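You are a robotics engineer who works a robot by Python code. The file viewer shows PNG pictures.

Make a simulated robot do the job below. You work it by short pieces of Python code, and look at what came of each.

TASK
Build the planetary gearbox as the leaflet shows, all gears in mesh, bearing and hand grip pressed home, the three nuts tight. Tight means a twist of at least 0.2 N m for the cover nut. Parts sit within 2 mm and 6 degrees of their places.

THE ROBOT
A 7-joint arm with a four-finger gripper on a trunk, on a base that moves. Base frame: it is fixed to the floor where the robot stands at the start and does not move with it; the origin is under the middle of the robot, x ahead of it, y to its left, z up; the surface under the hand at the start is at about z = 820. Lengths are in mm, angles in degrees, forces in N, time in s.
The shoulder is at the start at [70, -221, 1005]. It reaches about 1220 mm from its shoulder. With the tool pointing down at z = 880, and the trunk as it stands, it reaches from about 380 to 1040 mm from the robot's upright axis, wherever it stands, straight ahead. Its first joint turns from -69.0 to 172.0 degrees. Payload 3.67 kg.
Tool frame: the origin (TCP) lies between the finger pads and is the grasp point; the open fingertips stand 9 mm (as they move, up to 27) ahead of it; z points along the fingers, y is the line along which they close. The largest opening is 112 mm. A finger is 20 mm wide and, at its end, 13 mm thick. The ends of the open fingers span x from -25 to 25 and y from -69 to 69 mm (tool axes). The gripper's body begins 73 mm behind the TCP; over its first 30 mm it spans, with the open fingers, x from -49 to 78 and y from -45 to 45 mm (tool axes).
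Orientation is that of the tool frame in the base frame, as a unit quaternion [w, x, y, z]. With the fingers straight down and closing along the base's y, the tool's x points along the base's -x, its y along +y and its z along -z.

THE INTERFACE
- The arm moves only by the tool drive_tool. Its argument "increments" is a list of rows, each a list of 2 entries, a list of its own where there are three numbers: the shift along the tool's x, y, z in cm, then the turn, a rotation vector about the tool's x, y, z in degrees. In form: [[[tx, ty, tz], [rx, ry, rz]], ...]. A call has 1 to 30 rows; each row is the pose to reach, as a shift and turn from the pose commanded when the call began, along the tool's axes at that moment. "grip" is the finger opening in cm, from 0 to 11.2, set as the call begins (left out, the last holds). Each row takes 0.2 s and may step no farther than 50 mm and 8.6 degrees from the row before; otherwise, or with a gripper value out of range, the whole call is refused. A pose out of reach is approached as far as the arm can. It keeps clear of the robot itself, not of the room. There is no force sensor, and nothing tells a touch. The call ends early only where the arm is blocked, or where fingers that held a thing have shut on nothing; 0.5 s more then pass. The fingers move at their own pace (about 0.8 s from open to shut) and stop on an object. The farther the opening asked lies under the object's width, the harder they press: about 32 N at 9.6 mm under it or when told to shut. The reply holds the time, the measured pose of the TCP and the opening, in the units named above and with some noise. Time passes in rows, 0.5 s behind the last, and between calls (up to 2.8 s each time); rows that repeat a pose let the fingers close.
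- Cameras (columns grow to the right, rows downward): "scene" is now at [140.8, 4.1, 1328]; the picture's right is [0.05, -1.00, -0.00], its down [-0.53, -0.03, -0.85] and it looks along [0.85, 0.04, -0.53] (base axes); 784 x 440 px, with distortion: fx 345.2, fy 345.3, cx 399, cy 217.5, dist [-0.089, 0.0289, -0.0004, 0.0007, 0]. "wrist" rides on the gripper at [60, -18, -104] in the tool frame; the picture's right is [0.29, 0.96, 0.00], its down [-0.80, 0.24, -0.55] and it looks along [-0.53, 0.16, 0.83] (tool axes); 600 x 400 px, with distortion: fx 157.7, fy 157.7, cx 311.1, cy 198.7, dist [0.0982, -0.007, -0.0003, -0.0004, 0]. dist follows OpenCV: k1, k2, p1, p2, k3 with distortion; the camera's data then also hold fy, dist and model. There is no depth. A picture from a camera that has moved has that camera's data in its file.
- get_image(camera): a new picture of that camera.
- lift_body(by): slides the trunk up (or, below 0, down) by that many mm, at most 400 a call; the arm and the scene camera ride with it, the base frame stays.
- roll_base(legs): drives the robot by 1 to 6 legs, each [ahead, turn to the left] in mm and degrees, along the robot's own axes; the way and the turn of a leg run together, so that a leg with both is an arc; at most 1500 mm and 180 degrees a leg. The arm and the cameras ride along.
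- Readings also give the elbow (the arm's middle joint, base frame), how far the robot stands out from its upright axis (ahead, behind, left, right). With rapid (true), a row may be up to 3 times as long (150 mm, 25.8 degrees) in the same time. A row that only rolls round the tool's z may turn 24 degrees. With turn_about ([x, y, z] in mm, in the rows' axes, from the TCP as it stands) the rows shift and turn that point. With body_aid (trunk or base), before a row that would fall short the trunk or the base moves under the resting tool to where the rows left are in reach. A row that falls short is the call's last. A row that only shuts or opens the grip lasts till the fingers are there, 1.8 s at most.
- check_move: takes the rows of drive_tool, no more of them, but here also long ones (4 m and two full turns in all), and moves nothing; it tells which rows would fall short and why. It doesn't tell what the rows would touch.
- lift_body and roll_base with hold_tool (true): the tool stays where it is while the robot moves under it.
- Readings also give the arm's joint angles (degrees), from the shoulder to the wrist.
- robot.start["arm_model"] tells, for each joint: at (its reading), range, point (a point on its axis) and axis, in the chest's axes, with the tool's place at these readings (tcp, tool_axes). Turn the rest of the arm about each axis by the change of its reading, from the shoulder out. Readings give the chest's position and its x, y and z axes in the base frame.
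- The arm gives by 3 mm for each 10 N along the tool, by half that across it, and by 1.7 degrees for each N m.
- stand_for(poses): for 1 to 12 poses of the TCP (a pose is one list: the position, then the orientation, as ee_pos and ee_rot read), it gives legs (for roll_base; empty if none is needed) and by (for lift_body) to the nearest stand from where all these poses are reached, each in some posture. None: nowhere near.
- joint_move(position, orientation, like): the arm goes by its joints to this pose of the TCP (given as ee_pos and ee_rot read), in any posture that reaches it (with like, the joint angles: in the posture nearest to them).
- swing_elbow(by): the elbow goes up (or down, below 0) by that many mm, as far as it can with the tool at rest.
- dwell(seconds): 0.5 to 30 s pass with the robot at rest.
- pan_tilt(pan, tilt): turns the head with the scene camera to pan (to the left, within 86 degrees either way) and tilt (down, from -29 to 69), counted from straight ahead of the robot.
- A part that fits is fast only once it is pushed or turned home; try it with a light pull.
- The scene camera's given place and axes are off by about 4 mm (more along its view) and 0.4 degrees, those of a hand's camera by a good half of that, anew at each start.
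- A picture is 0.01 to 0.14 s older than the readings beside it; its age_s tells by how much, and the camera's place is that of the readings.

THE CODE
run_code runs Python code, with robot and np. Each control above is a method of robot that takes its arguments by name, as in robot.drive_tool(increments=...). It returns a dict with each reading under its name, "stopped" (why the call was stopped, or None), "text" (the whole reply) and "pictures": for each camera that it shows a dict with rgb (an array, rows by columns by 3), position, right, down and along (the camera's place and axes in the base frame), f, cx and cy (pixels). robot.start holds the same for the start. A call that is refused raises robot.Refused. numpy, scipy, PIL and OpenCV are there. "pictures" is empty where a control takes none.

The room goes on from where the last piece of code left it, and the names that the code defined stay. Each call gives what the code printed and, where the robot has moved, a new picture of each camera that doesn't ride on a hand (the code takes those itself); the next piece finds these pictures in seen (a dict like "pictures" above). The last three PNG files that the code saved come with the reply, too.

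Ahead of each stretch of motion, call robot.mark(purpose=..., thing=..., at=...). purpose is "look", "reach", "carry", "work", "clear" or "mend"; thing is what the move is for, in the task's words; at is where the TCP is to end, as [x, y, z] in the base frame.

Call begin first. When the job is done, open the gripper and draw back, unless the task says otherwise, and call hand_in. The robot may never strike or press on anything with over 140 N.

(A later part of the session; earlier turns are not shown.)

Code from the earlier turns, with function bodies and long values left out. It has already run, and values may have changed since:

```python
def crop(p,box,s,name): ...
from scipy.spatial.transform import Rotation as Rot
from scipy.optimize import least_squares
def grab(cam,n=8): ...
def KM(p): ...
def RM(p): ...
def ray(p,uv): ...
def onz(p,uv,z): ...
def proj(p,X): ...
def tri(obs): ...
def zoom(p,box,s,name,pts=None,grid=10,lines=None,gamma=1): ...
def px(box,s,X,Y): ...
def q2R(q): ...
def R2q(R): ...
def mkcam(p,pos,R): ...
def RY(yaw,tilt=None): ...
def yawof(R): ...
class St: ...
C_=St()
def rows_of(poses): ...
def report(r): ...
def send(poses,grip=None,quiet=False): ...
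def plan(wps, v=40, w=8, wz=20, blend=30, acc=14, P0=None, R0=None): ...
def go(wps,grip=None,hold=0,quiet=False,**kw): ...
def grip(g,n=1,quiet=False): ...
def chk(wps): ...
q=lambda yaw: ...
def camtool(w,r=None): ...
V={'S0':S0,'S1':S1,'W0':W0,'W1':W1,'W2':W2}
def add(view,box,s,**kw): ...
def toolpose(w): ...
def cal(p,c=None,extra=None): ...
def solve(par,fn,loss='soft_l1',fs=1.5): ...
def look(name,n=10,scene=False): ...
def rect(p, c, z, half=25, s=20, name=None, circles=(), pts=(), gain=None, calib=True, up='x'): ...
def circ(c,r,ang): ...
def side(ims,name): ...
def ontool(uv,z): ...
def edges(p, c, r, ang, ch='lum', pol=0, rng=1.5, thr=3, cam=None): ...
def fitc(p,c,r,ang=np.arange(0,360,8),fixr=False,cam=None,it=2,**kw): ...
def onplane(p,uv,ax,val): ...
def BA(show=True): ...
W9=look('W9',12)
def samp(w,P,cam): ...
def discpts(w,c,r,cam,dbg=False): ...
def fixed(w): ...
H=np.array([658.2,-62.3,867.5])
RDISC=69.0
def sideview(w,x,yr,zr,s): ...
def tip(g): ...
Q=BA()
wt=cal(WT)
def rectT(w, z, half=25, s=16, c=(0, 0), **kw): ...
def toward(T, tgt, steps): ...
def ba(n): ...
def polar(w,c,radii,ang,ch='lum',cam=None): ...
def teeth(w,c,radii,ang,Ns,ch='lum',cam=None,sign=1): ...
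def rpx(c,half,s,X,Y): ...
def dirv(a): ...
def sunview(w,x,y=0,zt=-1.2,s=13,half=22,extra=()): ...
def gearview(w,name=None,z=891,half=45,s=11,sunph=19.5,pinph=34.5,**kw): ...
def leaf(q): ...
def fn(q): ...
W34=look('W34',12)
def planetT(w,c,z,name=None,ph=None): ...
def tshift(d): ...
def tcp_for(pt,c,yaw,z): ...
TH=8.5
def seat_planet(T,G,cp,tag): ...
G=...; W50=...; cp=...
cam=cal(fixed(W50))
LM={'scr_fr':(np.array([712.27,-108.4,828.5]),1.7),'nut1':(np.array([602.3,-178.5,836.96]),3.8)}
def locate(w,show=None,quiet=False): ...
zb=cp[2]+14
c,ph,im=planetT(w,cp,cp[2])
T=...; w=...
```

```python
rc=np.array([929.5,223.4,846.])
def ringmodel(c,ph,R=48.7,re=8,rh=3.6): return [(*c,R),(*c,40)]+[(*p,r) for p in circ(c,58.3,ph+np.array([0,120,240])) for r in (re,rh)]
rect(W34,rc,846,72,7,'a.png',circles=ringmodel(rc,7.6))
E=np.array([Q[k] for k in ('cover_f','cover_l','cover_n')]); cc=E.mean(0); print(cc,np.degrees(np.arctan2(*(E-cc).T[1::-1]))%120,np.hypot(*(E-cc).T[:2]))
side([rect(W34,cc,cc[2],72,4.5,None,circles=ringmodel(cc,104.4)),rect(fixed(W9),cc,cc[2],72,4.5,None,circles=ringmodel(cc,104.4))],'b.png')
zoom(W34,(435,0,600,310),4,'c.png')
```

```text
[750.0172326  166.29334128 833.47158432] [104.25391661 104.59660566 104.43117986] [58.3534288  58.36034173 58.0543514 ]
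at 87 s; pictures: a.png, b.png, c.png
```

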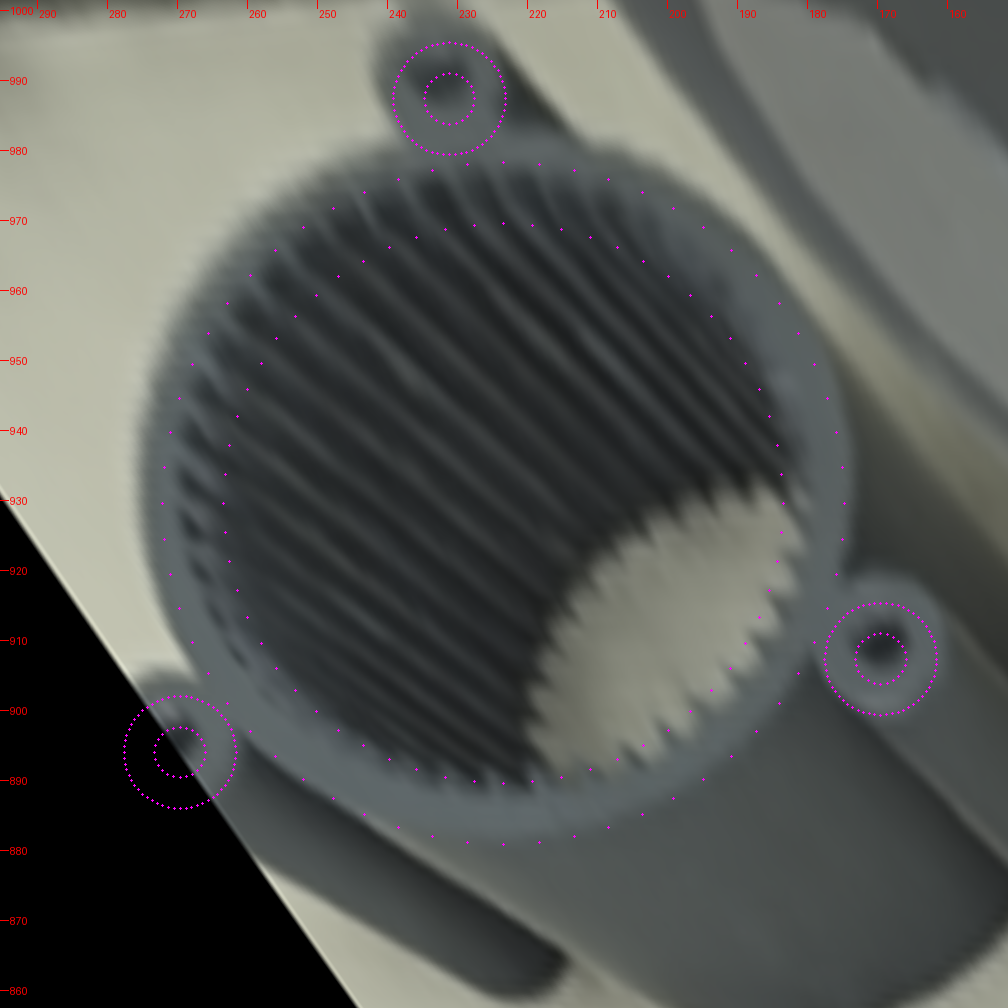

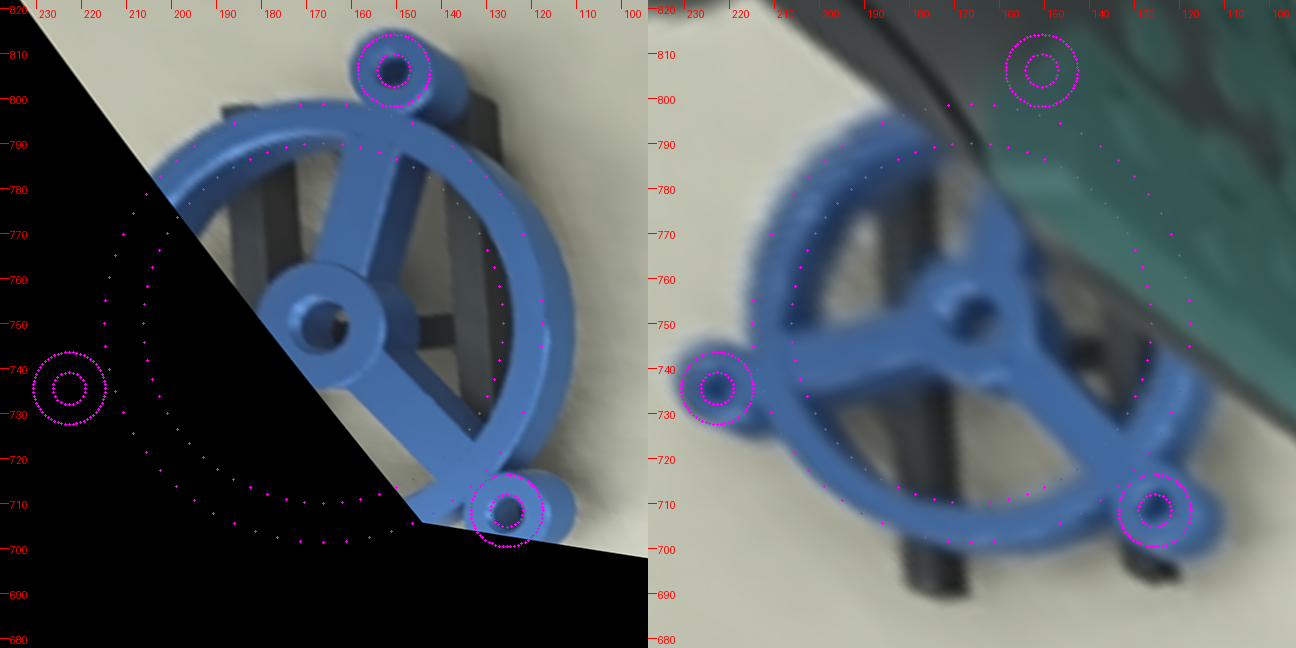

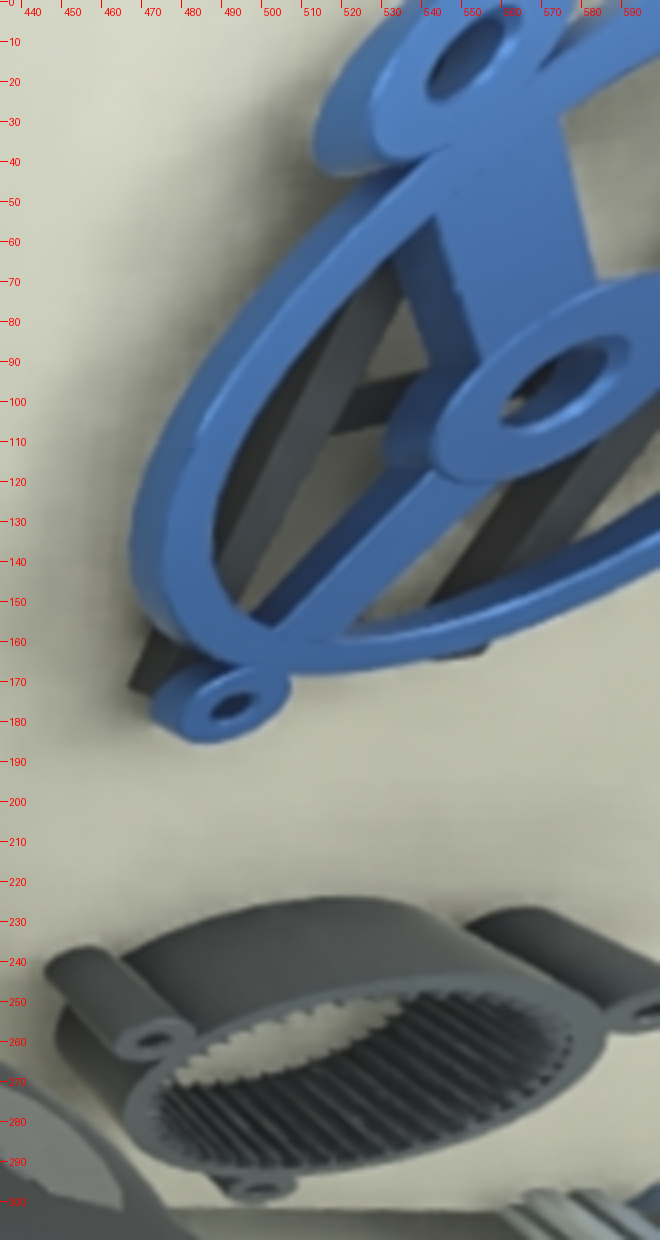

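```python
rc=np.array([929.3,223.2,847.]); OFF=np.array([-1.0,0,0])
G2=rc+12*dirv(7.6); G2[2]=882
P0=C_.P.copy()
wps=[((P0[0],P0[1],968),88.3),((720,130,975),35),((790,222,945),7.6),((G2[0]-8,G2[1],915),7.6),(G2-OFF,7.6)]
rr=robot.check_move(increments=rows_of([(np.array(a,float),RY(b)) for a,b in wps+[(G2-[0,0,40],7.6)]])); print(rr['text'])
robot.mark(purpose='clear',thing='planet gear',at=[float(G[0]),float(G[1]),968])
r=grip(42)
r=go(wps[:1],acc=14)
W52=look('W52',10); T=locate(W52)
if 'every row' in rr['text']:
    G=G2
    robot.mark(purpose='reach',thing='ring gear',at=[float(G[0]),float(G[1]),842])
    r=go(wps[1:],blend=35,v=45,grip=112)
    W53=look('W53',12); S53=grab('scene',10); V['S53']=S53
    def ringmodel(c,ph,R=50,re=9,rh=3.6): return [(*c,R),(*c,40)]+[(*p,r) for p in circ(c,58.3,ph+np.array([0,120,240])) for r in (re,rh)]
    rect(W53,rc,847,72,7,'a.png',circles=ringmodel(rc,7.6),pts=circ(rc,40,7.6+np.arange(42)*360/42))
    side([gearview(W52,s=7,half=48,gain=(20,230)),zoom(S53,(365,205,430,261),12,None)],'b.png')
```

```text
every row is in reach
t 87.9 cmd [ 661.39 -107.43  910.26] yaw 88.3 | meas [ 659.6 -106.6  908.7] d [-1.8  0.8 -1.6] drot [ 0.16 -0.    0.08] gap 42.1 j [151.1, 25.3, 34.4, 126.3, -47.8, -51.6, -30.4] 
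t 89.2 cmd [ 661.39 -107.43  968.  ] yaw 88.3 | meas [ 661.5 -107.1  968.2] d [0.1 0.3 0.2] drot [ 0.16 -0.    0.08] gap 42.1 j [155.0, 26.9, 36.6, 123.9, -43.3, -57.9, -33.4] 
W52 tool by cam [ 660.22 -108.61  968.1 ] d [-1.17 -1.18  0.1 ] drot [ 0.11 -0.04  0.05]
sd 0.06 n 40 ['nut1'] [ 0.04 -0.  ] -> tool [ 661.13 -107.05  967.29] minus cmd [-0.25  0.38 -0.71]
t 93.1 cmd [942.19 224.79 882.  ] yaw 7.6 | meas [942.4 224.5 883. ] d [ 0.2 -0.3  1. ] drot [ 0.11  0.01 -0.03] gap 111.5 j [125.9, -15.8, 33.3, 61.8, -19.9, -65.8, 33.0] 
W53 tool by cam [942.06 225.25 882.95] d [-0.13  0.46  0.95] drot [ 0.03 -0.04  0.02]
at 93 s; pictures: scene, a.png, b.png
```

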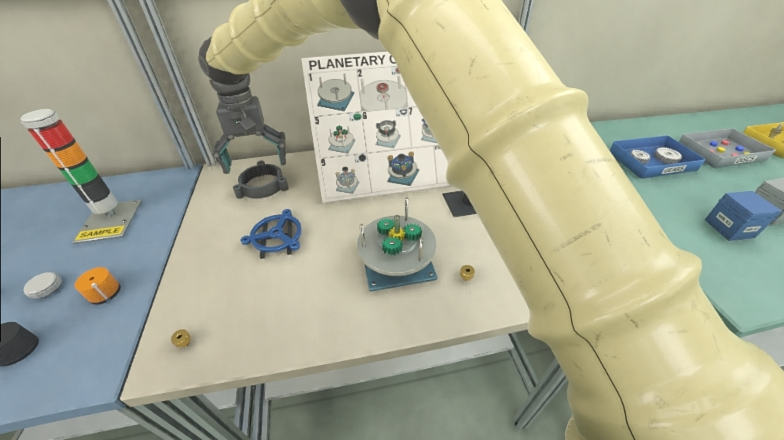

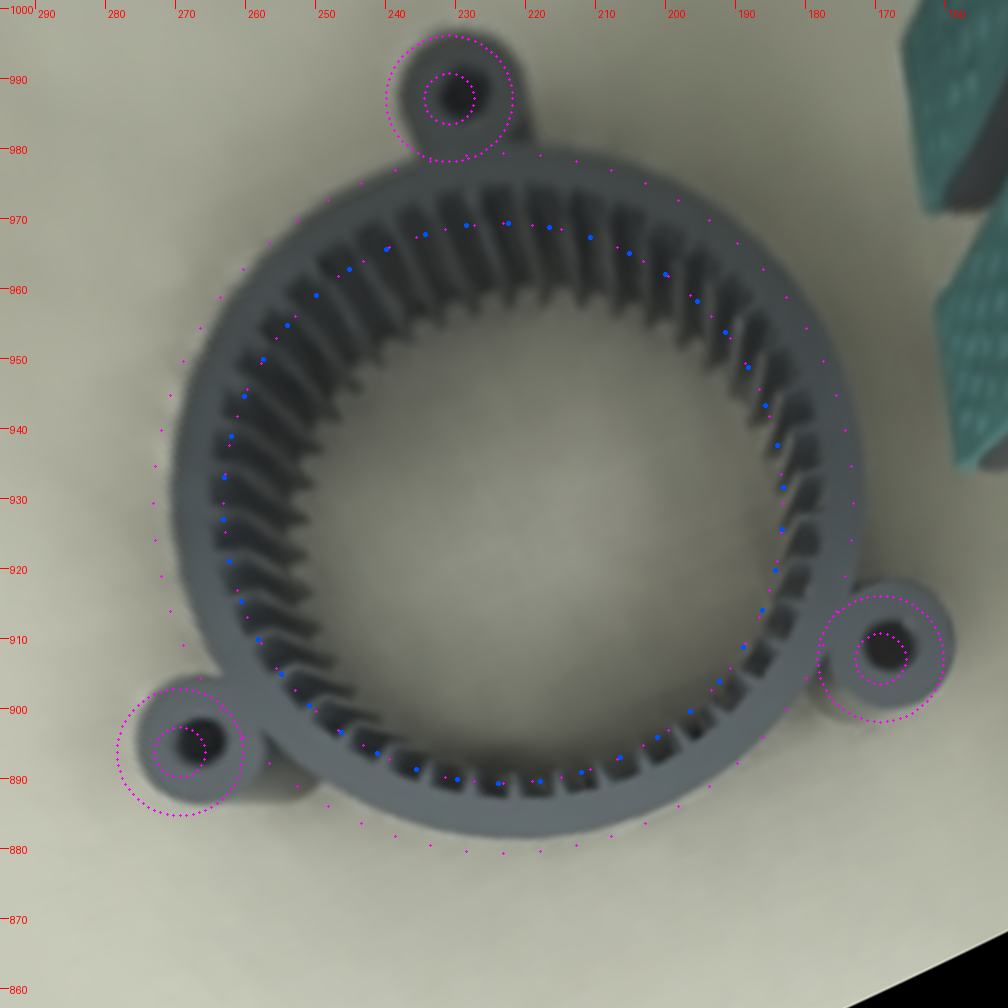

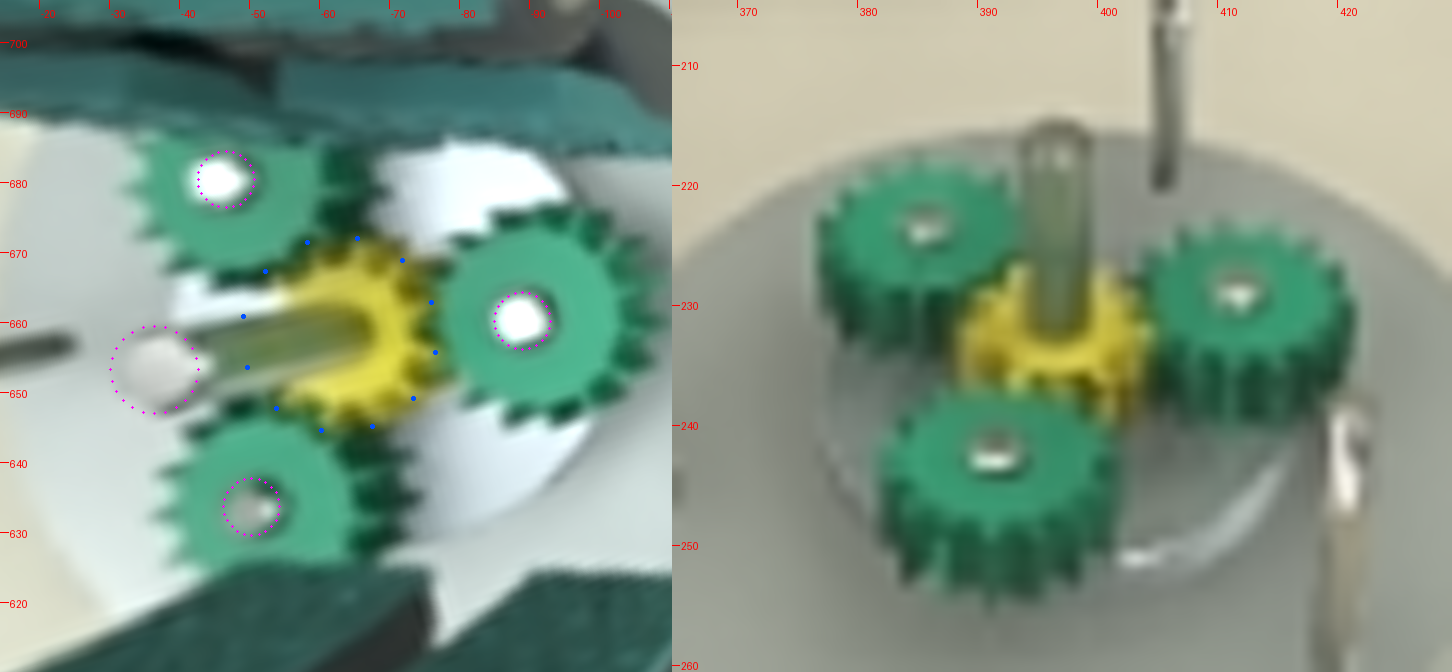

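```python
for n in ('W9','W10','W15','W17','W21','W23','W25','W29','W33','W45','W46c'): locate(V[n],quiet=True)
RS=58.3; ZS=918.8
def stud(k,z=None): return np.r_[(H+RS*dirv(94.5+120*k))[:2],ZS if z is None else z]
ims=[rect(fixed(V[n]),stud(k),ZS,7,16,None,circles=[(*stud(k),3),(*stud(k,867.5),2.5)]) for n,k in (('W15',1),('W17',1),('W29',1),('W5',1),('W45',2),('W15',0))]
side(ims,'a.png')
ims=[rect(fixed(V[n]),stud(k),ZS,7,16,None,circles=[(*stud(k),3),(*stud(k,867.5),2.5)]) for n,k in (('W46c',2),('W21',2),('W5',2),('W29',0),('W33',0),('W2',0))]
side(ims,'b.png')
def earsT(w,c,ph,r0=3.5,which=(0,1,2),name=None,outer=False):
    c=np.array(c,float)
    for it in range(2):
        UV=[]
        for k in which:
            p=circ(c,RS,[ph+120*k])[0]
            q,rr,sd,e=fitc(w,p,r0,ang=np.arange(0,360,12),pol=1,rng=2.5,it=4,cam=wt,thr=1.5); UV.append(proj(wt,q))
            if it: print('  hole',k,q.round(2),round(rr,2),round(sd,2),len(e))
        s=least_squares(lambda x:(proj(wt,circ(x[:3],RS,x[3]+120*np.array(which)))-UV).ravel(),[*c,ph]); c=s.x[:3];ph=s.x[3]
    print('centre',c.round(2),'phase %.2f'%ph,'res',s.fun.round(2))
    if name: rectT(w,c[2],72,7,c=c[:2],name=name,circles=ringmodel(c,ph),pts=circ(c,43,ph+np.arange(42)*360/42))
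    return c,ph
c,ph=earsT(W53,[12,-2.5,37],180,name='c.png')
print(teeth(W53,c,[43,43.5],np.arange(0,360,.5),[42],cam=wt),ph%(360/42))
```

```text
hole 0 [-47.46  -2.41  38.07] 3.57 0.18 30
  hole 1 [ 40.09 -52.8   38.07] 3.67 0.13 30
  hole 2 [40.61 48.01 38.07] 3.51 0.11 30
centre [11.13 -2.33 38.07] phase 179.81 res [ 0.3  -0.14 -0.15 -0.09 -0.04  0.21]
[(42, 14.51, 8.02)] 8.382003702281303
at 93 s; pictures: a.png, b.png, c.png
```

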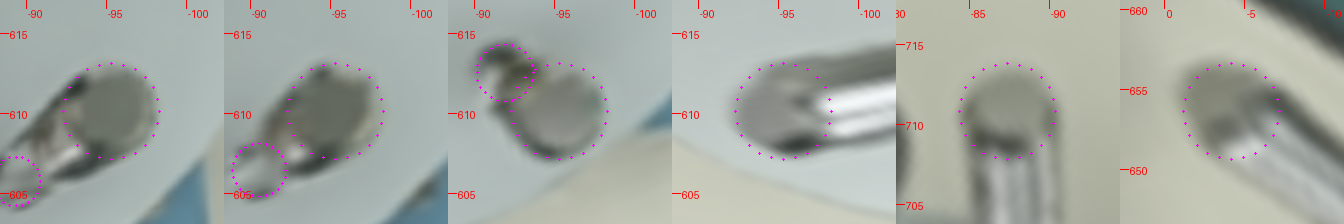

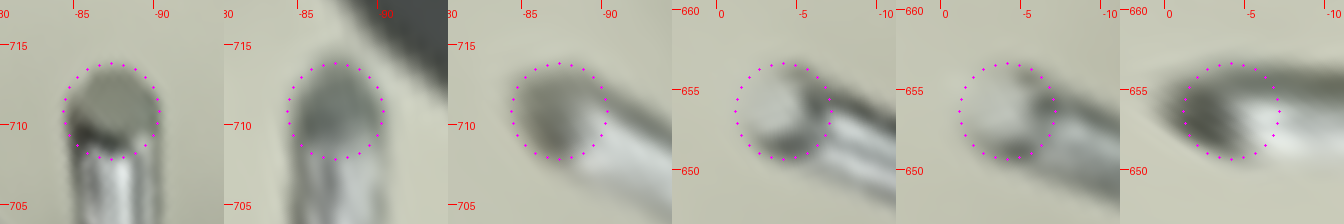

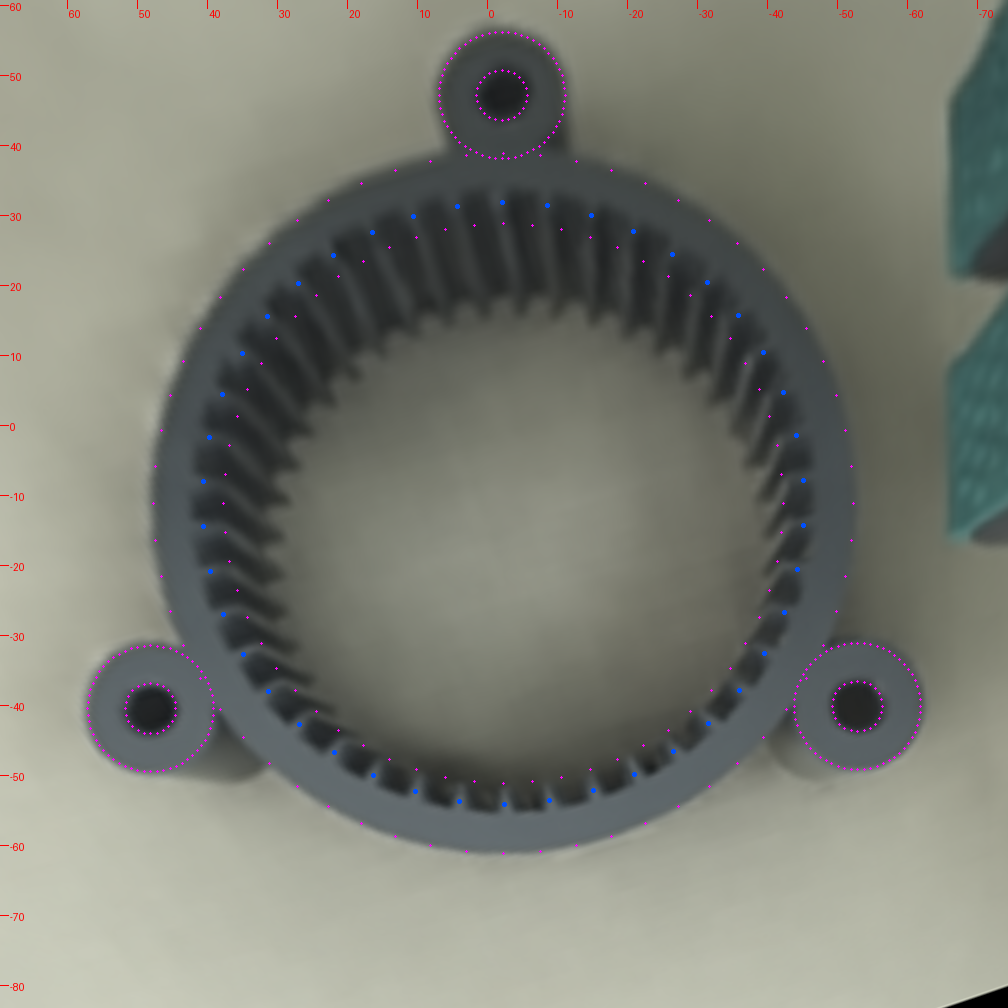

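```python
r=go([(tshift([-1.4,-2.3,20]),None),(tshift([-1.4,-2.3,42]),None)],acc=10)
W54=look('W54',8)
c,ph=earsT(W54,[12.5,0,-4],180)
if abs(c[1])<2 and c[0]>10:
    r=grip(92,2)
    W55=look('W55',10)
    c,ph=earsT(W55,[c[0],0,c[2]],180,name='a.png')
    zoom(W55,(0,0,600,400),2,'b.png',grid=50)
```

```text
t 94.4 cmd [943.89 222.69 840.  ] yaw 7.6 | meas [944.5 222.5 840. ] d [ 0.6 -0.2  0. ] drot [ 0.11  0.01 -0.03] gap 111.5 j [123.6, -16.4, 31.9, 62.8, -20.2, -62.5, 33.1] 
W54 tool by cam [942.25 222.93 840.27] d [-1.64  0.24  0.27] drot [ 0.05 -0.05  0.07]
  hole 0 [-45.79   0.46  -5.19] 3.31 0.2 30
  hole 1 [ 41.62 -50.26  -5.19] 3.68 0.21 30
  hole 2 [42.01 50.65 -5.19] 3.51 0.29 30
centre [12.64  0.3  -5.19] phase 179.80 res [ 0.09 -0.09 -0.05 -0.01  0.01  0.08]
t 95.4 cmd [943.89 222.69 840.  ] yaw 7.6 | meas [944.8 222.5 840. ] d [ 0.9 -0.2  0. ] drot [ 0.11  0.01 -0.03] gap 99.4 j [123.6, -16.3, 31.9, 62.7, -20.2, -62.6, 33.1] 
W55 tool by cam [942.52 222.89 840.27] d [-1.36  0.2   0.27] drot [ 0.08 -0.03  0.06]
  hole 0 [-45.58   0.2   -5.26] 3.25 0.33 30
  hole 1 [ 41.79 -50.51  -5.26] 3.72 0.22 30
  hole 2 [42.05 50.44 -5.26] 3.55 0.34 30
centre [12.76  0.05 -5.26] phase 179.86 res [ 0.   -0.04 -0.02  0.01  0.01  0.02]
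at 95 s; pictures: scene, a.png, b.png
```

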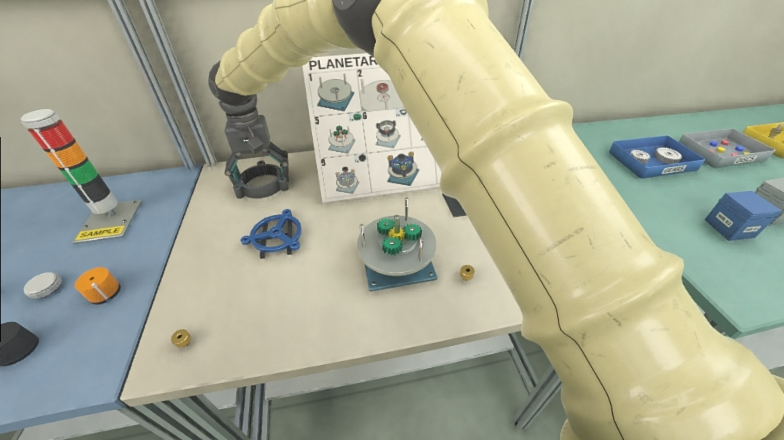

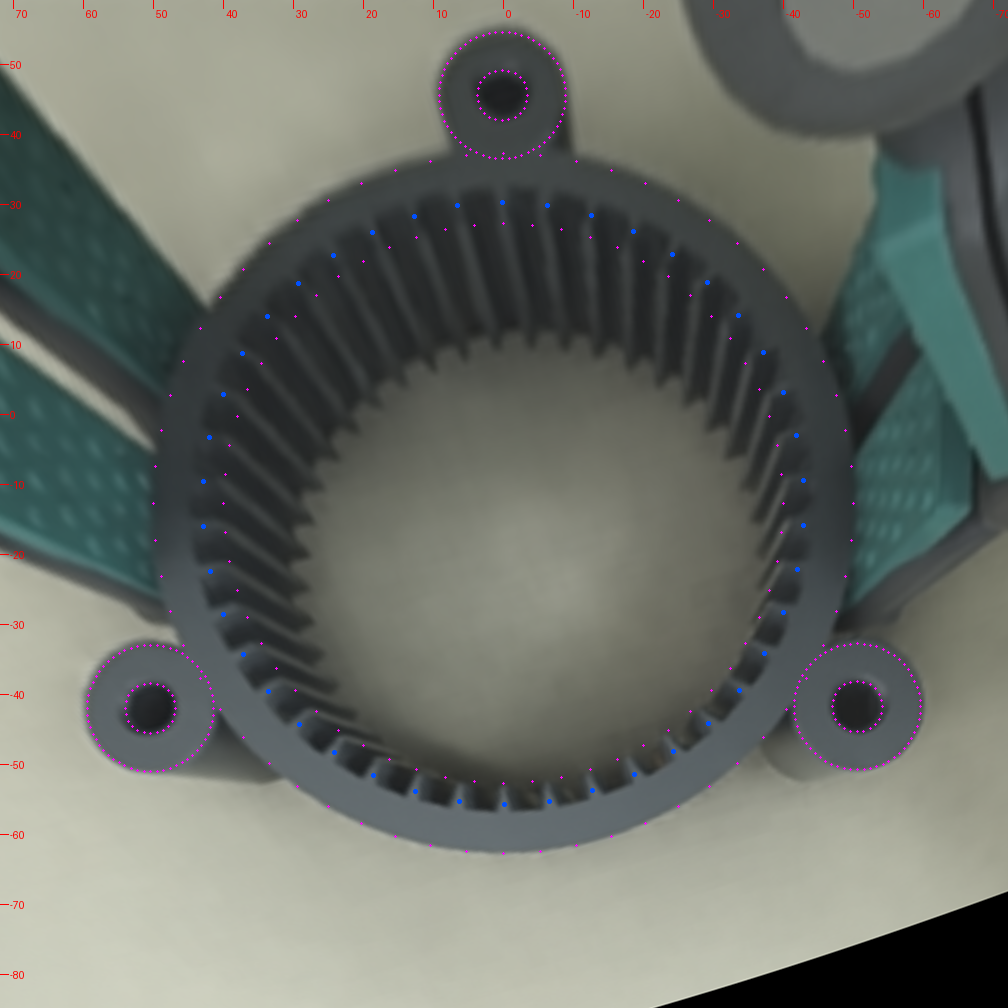

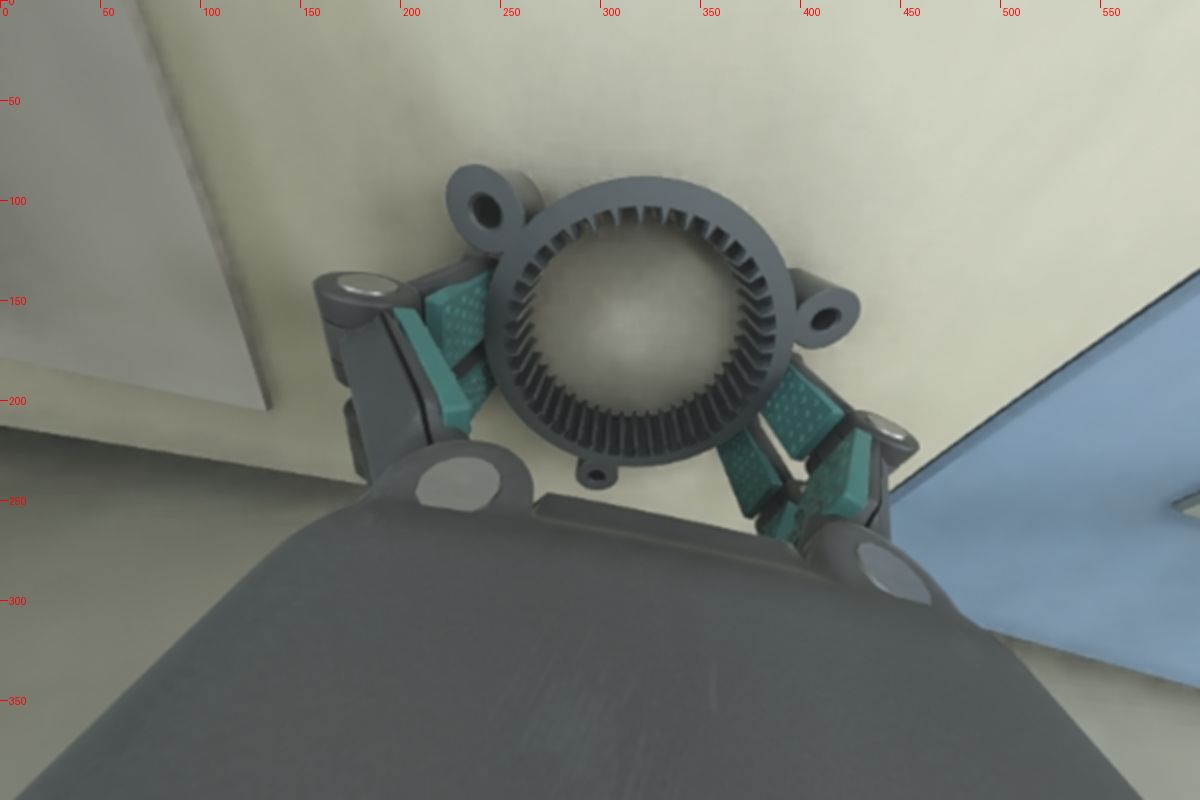

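```python
cr=c.copy(); phr=ph; yaw=-25.5-(180-phr)
OFF=np.array([-1.7,0.9,-0.4])
G=tcp_for(H,cr,yaw,945)
robot.mark(purpose='carry',thing='ring gear',at=[float(G[0]),float(G[1]),889.5])
P0=C_.P.copy()
r=go([((P0[0]-3,P0[1],895),None),((775,222,950),3),((G[0]-OFF[0]+5,G[1]-OFF[1]+60,972),yaw+4),((G[0]-OFF[0],G[1]-OFF[1],970),yaw),(G-OFF,yaw)],blend=30,v=38,acc=10)
W56=look('W56',12); T=locate(W56,'a.png'); print('want',G)
c,ph=earsT(W56,cr,phr)
S56=grab('scene',10); V['S56']=S56; zoom(S56,(340,170,450,285),8,'c.png')
zoom(W56,(205,65,445,255),5,'b.png',pts=proj(cal(fixed(W56)),np.vstack([circ(stud(k,z),3,np.arange(0,360,30)) for k in range(3) for z in (867.5,900)])))
```

```text
t 99.6 cmd [671.39 -68.77 945.4 ] yaw -25.6 | meas [671.3 -67.9 945.1] d [-0.1  0.9 -0.3] drot [-0.05 -0.22  0.24] gap 99.4 j [162.7, 3.7, 21.9, 122.5, -14.3, -43.3, 56.0] 
W56 tool by cam [669.77 -68.42 943.91] d [-1.61  0.35 -1.49] drot [ 0.   -0.19  0.29]
sd 0.12 n 107 [] [] -> tool [670.34 -67.95 945.32] minus cmd [-1.05  0.81 -0.08]
want [669.68649678 -67.86544484 945.        ]
  hole 0 [-4.555e+01  3.000e-02 -5.310e+00] 3.18 0.09 30
  hole 1 [ 41.75 -50.72  -5.31] 3.77 0.23 30
  hole 2 [41.98 50.28 -5.31] 3.48 0.28 30
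centre [12.72 -0.15 -5.31] phase 179.86 res [-0.05  0.02  0.02  0.01  0.01 -0.03]
at 100 s; pictures: scene, a.png, c.png, b.png
```

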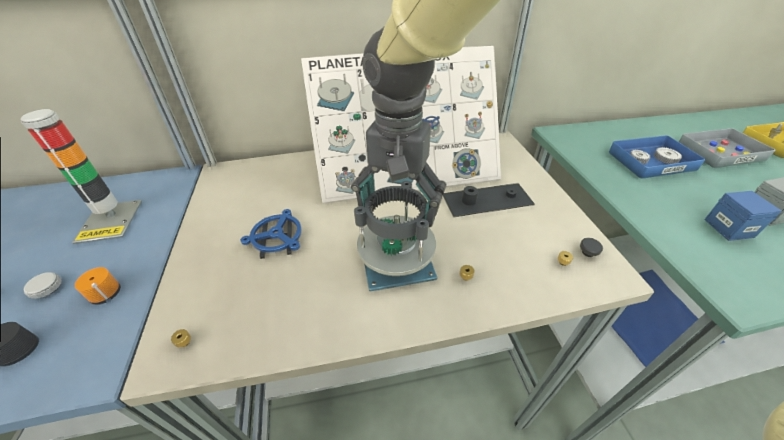

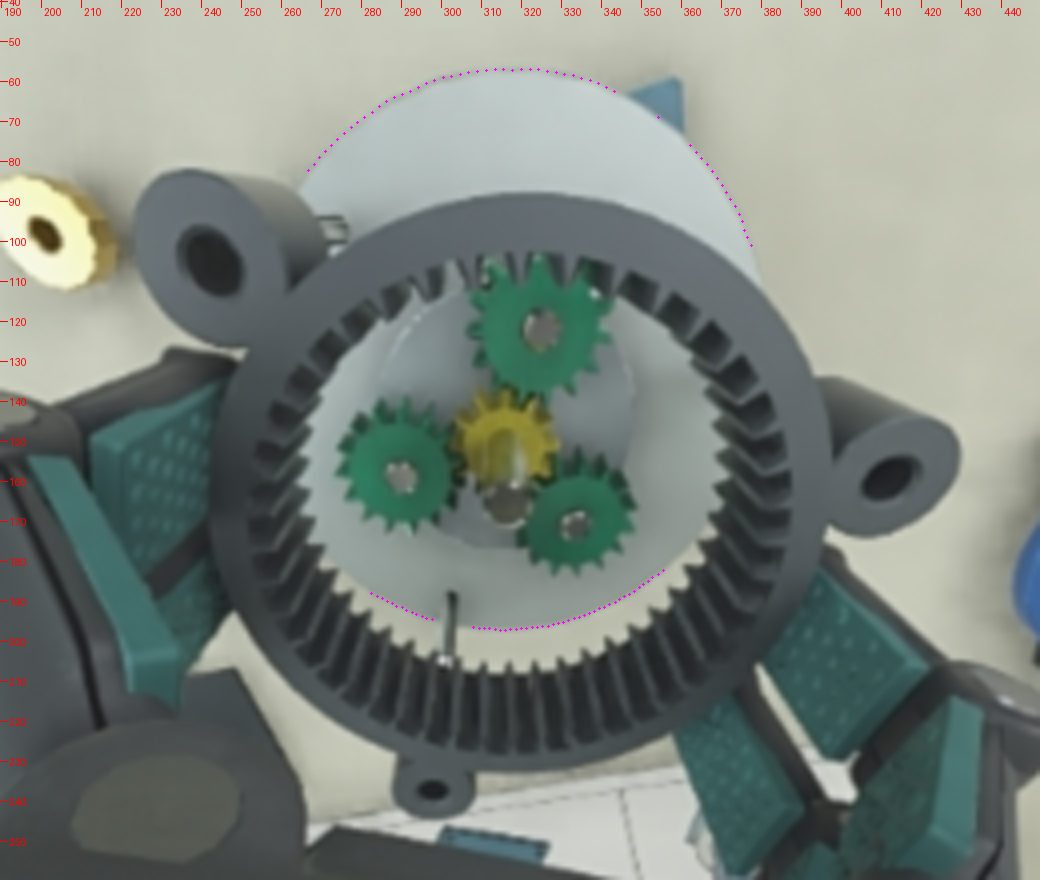

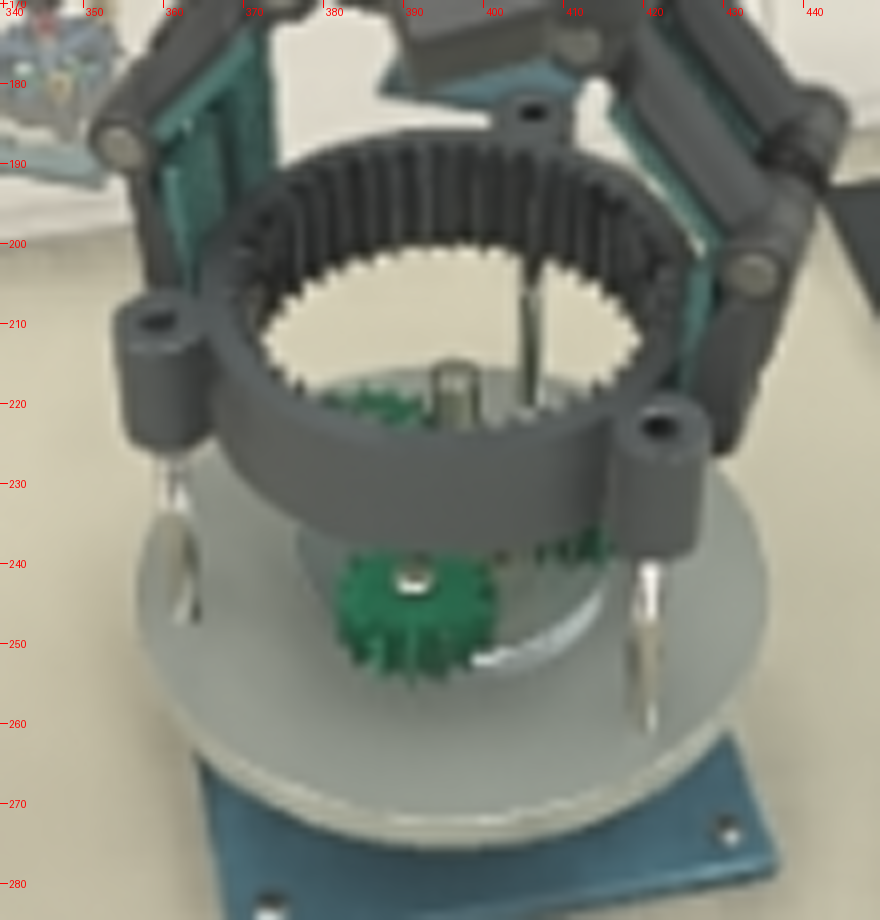

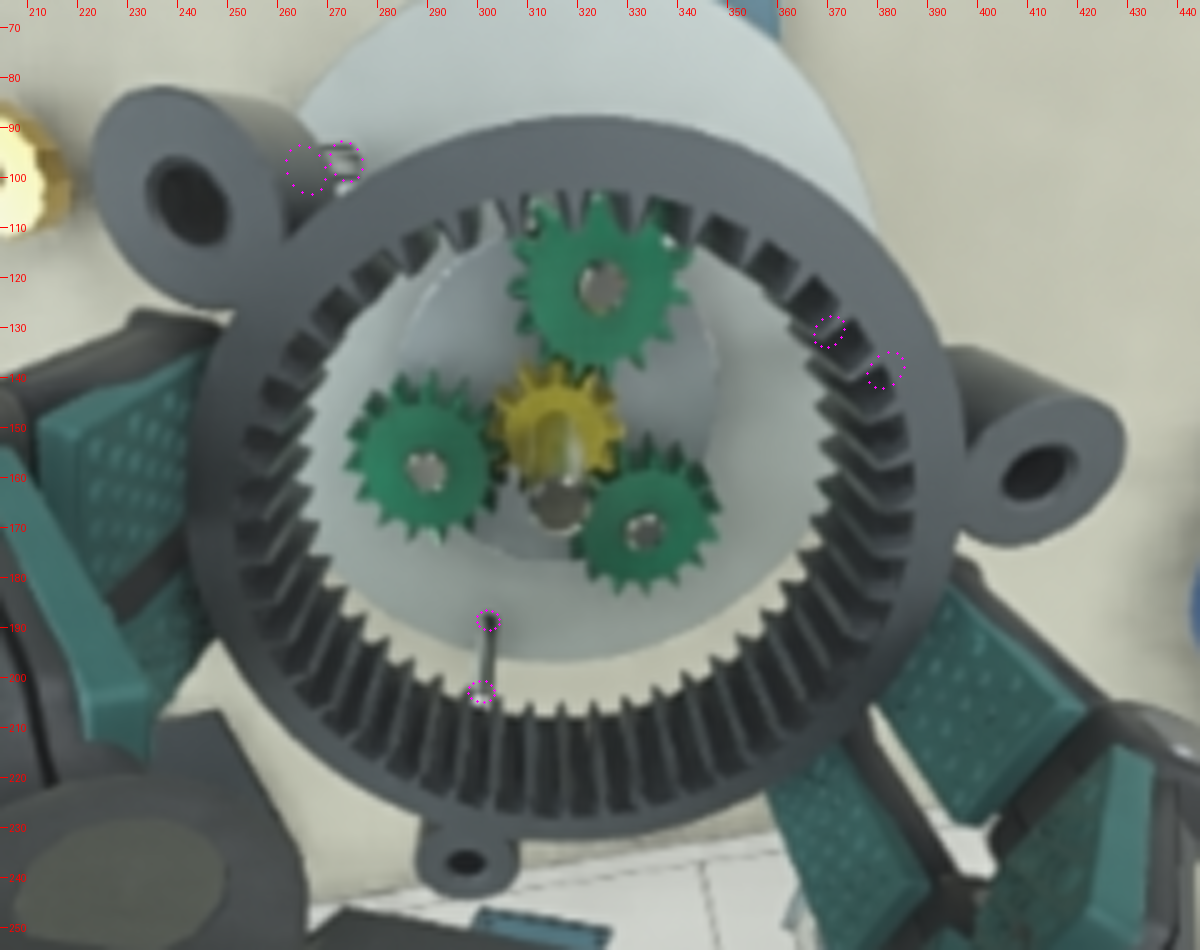

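```python
def gearstate(w,name=None,s=9):
    wf=fixed(w); pts=[]
    for k in range(3):
        a=34.5+120*k; p=np.r_[(H+27*dirv(a))[:2],890]
        t=teeth(wf,p-[0,0,2],[13.8,14.8],np.arange(a-110,a+110,1.),[15],'green')[0]
        print('planet at',a,t); pts+=list(circ(p-[0,0,1],16.5,22.5+24*np.arange(15)))
    return rect(wf,H,889.5,52,s,name,circles=[(H[0],H[1],925.3,5)]+[(*p,4) for p in circ((H[0],H[1],891.8),27,34.5+np.array([0,120,240]))],pts=np.array(pts))
gearstate(W56,'a.png')
cr=c.copy(); G=tcp_for(H,cr,yaw,945)
Rn=RY(yaw-.25,tilt=[0,.15,0])
r=send([(P,Rn) for P,_ in toward(T,G,[(.9,942.5)])])
W57=look('W57',8); T=locate(W57); print(G[:2]-T[:2], Rot.from_matrix(toolpose(W57)[1]@RY(yaw).T).as_rotvec(degrees=True))
```

```text
planet at 34.5 (15, 4.07, 21.95)
planet at 154.5 (15, 7.12, 0.76)
planet at 274.5 (15, 3.6, 0.19)
t 100.2 cmd [670.84 -68.51 942.58] yaw -25.9 | meas [670.4 -67.5 941.7] d [-0.4  1.  -0.9] drot [ 0.14 -0.06 -0.12] gap 99.4 j [162.3, 3.5, 21.9, 122.5, -13.9, -43.2, 56.2] 
W57 tool by cam [670.35 -67.46 941.56] d [-0.49  1.05 -1.02] drot [ 0.11  0.06 -0.05]
sd 0.13 n 91 [] [] -> tool [669.96 -66.79 941.44] minus cmd [-0.88  1.73 -1.14]
[-0.22783327 -0.88611812] [ 0.10757935  0.20956466 -0.29620537]
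at 100 s; pictures: scene, a.png
```

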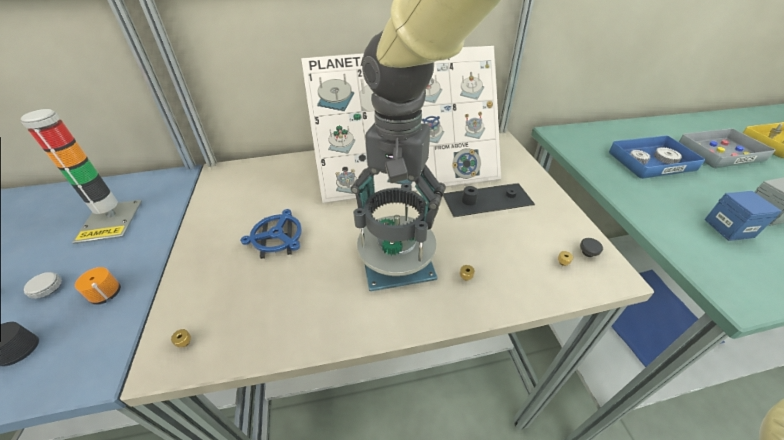

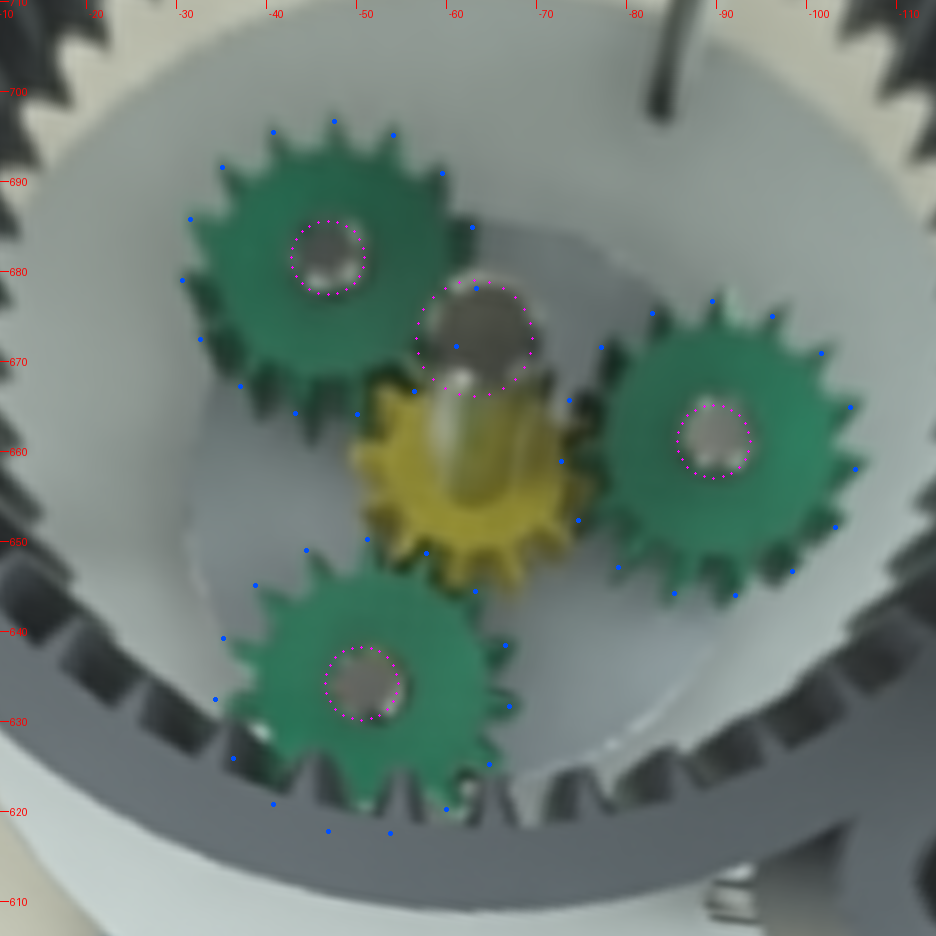

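```python
Rn=RY(yaw-.03,tilt=[-.05,.03,0])
r=send([(P,Rn) for P,_ in toward(T,G,[(.9,941.5),(.9,940.2),(.9,938.5),(.9,936.5)])])
W58=look('W58',8); T=locate(W58); print(G[:2]-T[:2], Rot.from_matrix(toolpose(W58)[1]@RY(yaw).T).as_rotvec(degrees=True))
c,ph=earsT(W58,cr,phr)
if T[2]<937.8 and np.linalg.norm(c-cr)<.7:
    r=send(toward(T,G,[(.5,932),(.5,925),(.5,918),(.5,914)]))
    W59=look('W59',10); T=locate(W59,'b.png'); print(G[:2]-T[:2])
    gearstate(W59,'a.png')
```

```text
t 101.5 cmd [670.64 -69.31 937.64] yaw -25.7 | meas [669.5 -68.5 936.7] d [-1.1  0.8 -0.9] drot [ 0.24  0.28 -0.2 ] gap 99.4 j [162.0, 3.5, 21.7, 122.8, -14.0, -42.6, 56.2] 
W58 tool by cam [669.3  -68.61 937.29] d [-1.34  0.7  -0.35] drot [ 0.21  0.33 -0.21]
sd 0.10 n 72 [] [] -> tool [669.28 -68.56 936.53] minus cmd [-1.36  0.76 -1.11]
[0.45219427 0.88260405] [ 0.15841668  0.35614059 -0.23799404]
  hole 0 [-4.581e+01  1.000e-02 -5.280e+00] 3.25 0.13 30
  hole 1 [ 41.85 -50.65  -5.28] 3.77 0.24 30
  hole 2 [42.1  50.19 -5.28] 3.5 0.28 30
centre [12.78 -0.14 -5.28] phase 179.87 res [ 0.06 -0.23 -0.1   0.03  0.07  0.12]
t 102.6 cmd [670.86 -68.87 915.11] yaw -25.7 | meas [668.6 -67.9 915.4] d [-2.3  1.   0.3] drot [ 0.24  0.28 -0.2 ] gap 99.4 j [160.4, 2.5, 21.2, 123.6, -14.2, -39.9, 56.3] 
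W59 tool by cam [668.89 -69.16 915.17] d [-1.98 -0.29  0.06] drot [ 0.14  0.26 -0.33]
sd 0.04 n 56 [] [] -> tool [669.15 -68.33 914.77] minus cmd [-1.71  0.54 -0.34]
[0.58223514 0.65455033]
planet at 34.5 (15, 2.34, 20.24)
planet at 154.5 (15, 2.04, 1.11)
planet at 274.5 (15, 1.77, 1.3)
at 103 s; pictures: scene, b.png, a.png
```

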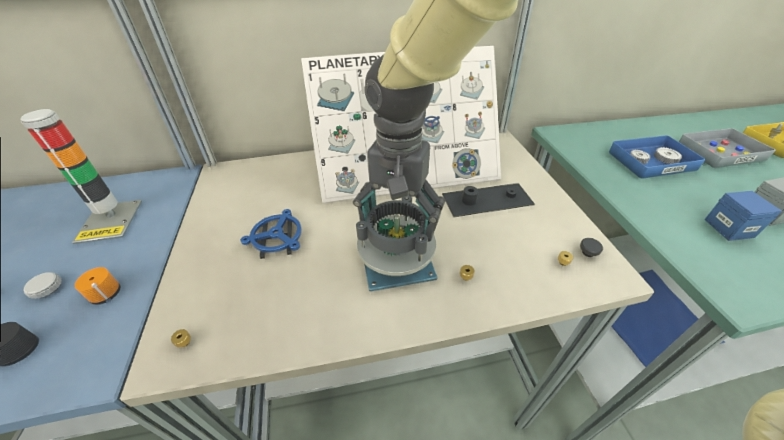

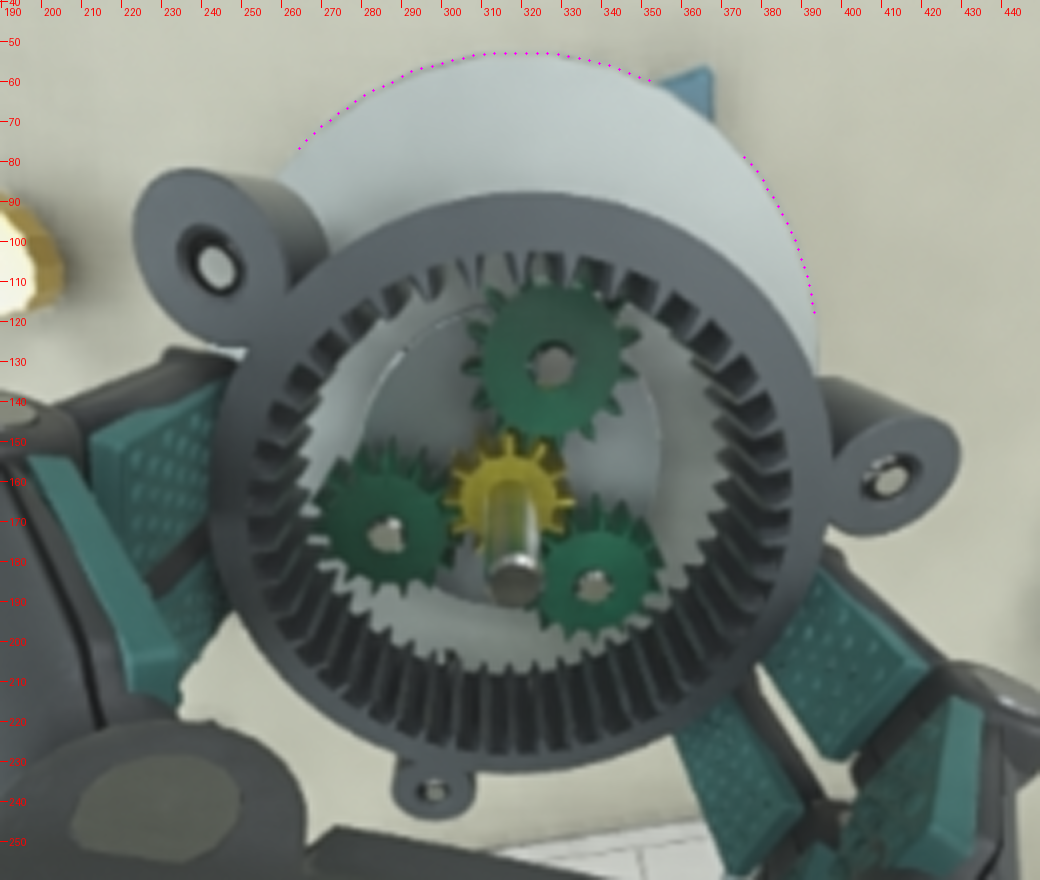

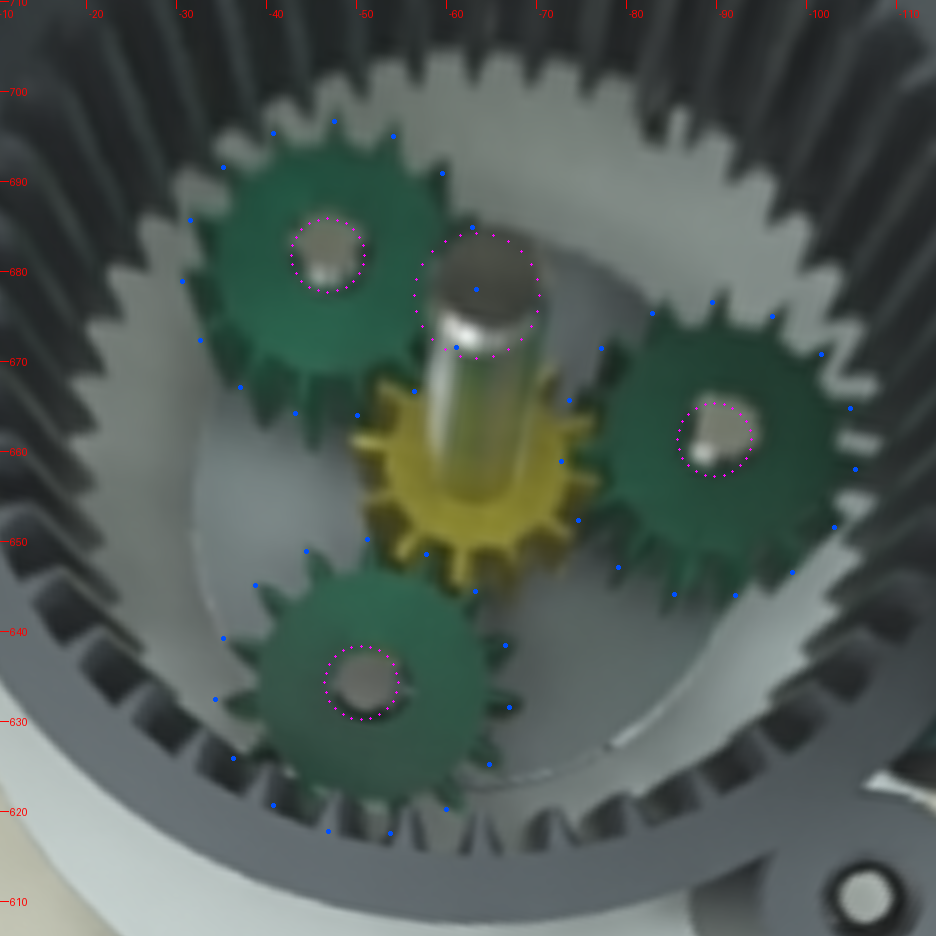

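```python
Rn=RY(yaw+.1,tilt=[-.12,-.12,0])
r=send([(P,Rn) for P,_ in toward(T,G,[(.5,912.5),(.5,910.5),(.5,908.5),(.5,906)])])
W60=look('W60',8); T=locate(W60); print(G[:2]-T[:2])
gearstate(W60,'a.png')
if T[2]<907.3:
    r=send(toward(T,G,[(.3,901),(.3,895),(.3,891),(.3,888.5)]))
    W61=look('W61',10); T=locate(W61,'b.png'); print(G[:2]-T[:2])
    gearstate(W61,'a.png')
    S61=grab('scene',10); V['S61']=S61; zoom(S61,(340,190,450,285),8,'c.png')
```

```text
t 103.7 cmd [671.16 -68.54 906.34] yaw -25.5 | meas [668.4 -69.5 905.5] d [-2.8 -1.  -0.8] drot [ 0.07 -0.1   0.  ] gap 99.4 j [159.8, 2.0, 21.0, 124.0, -14.6, -38.4, 56.2] 
W60 tool by cam [668.79 -67.19 906.42] d [-2.37  1.35  0.08] drot [ 0.12 -0.09  0.12]
sd 0.04 n 61 [] [] -> tool [669.59 -67.61 905.49] minus cmd [-1.57  0.93 -0.85]
[ 0.14242127 -0.06194596]
planet at 34.5 (15, 3.7, 19.54)
planet at 154.5 (15, 3.58, 22.92)
planet at 274.5 (15, 2.26, 0.92)
t 104.9 cmd [671.2  -68.56 889.35] yaw -25.5 | meas [671.  -68.8 889.8] d [-0.2 -0.2  0.5] drot [ 0.21 -0.02 -0.11] gap 99.4 j [158.3, 1.7, 20.8, 124.4, -15.3, -36.6, 56.8] 
W61 tool by cam [668.02 -68.44 890.02] d [-3.18  0.12  0.67] drot [0.2  0.   0.05]
sd 0.05 n 62 [] [] -> tool [669.73 -67.71 889.96] minus cmd [-1.46  0.85  0.61]
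[-0.00097084  0.0401502 ]
planet at 34.5 (15, 3.88, 20.52)
planet at 154.5 (15, 14.15, 22.75)
planet at 274.5 (15, 2.47, 1.83)
at 105 s; pictures: scene, b.png, a.png, c.png
```

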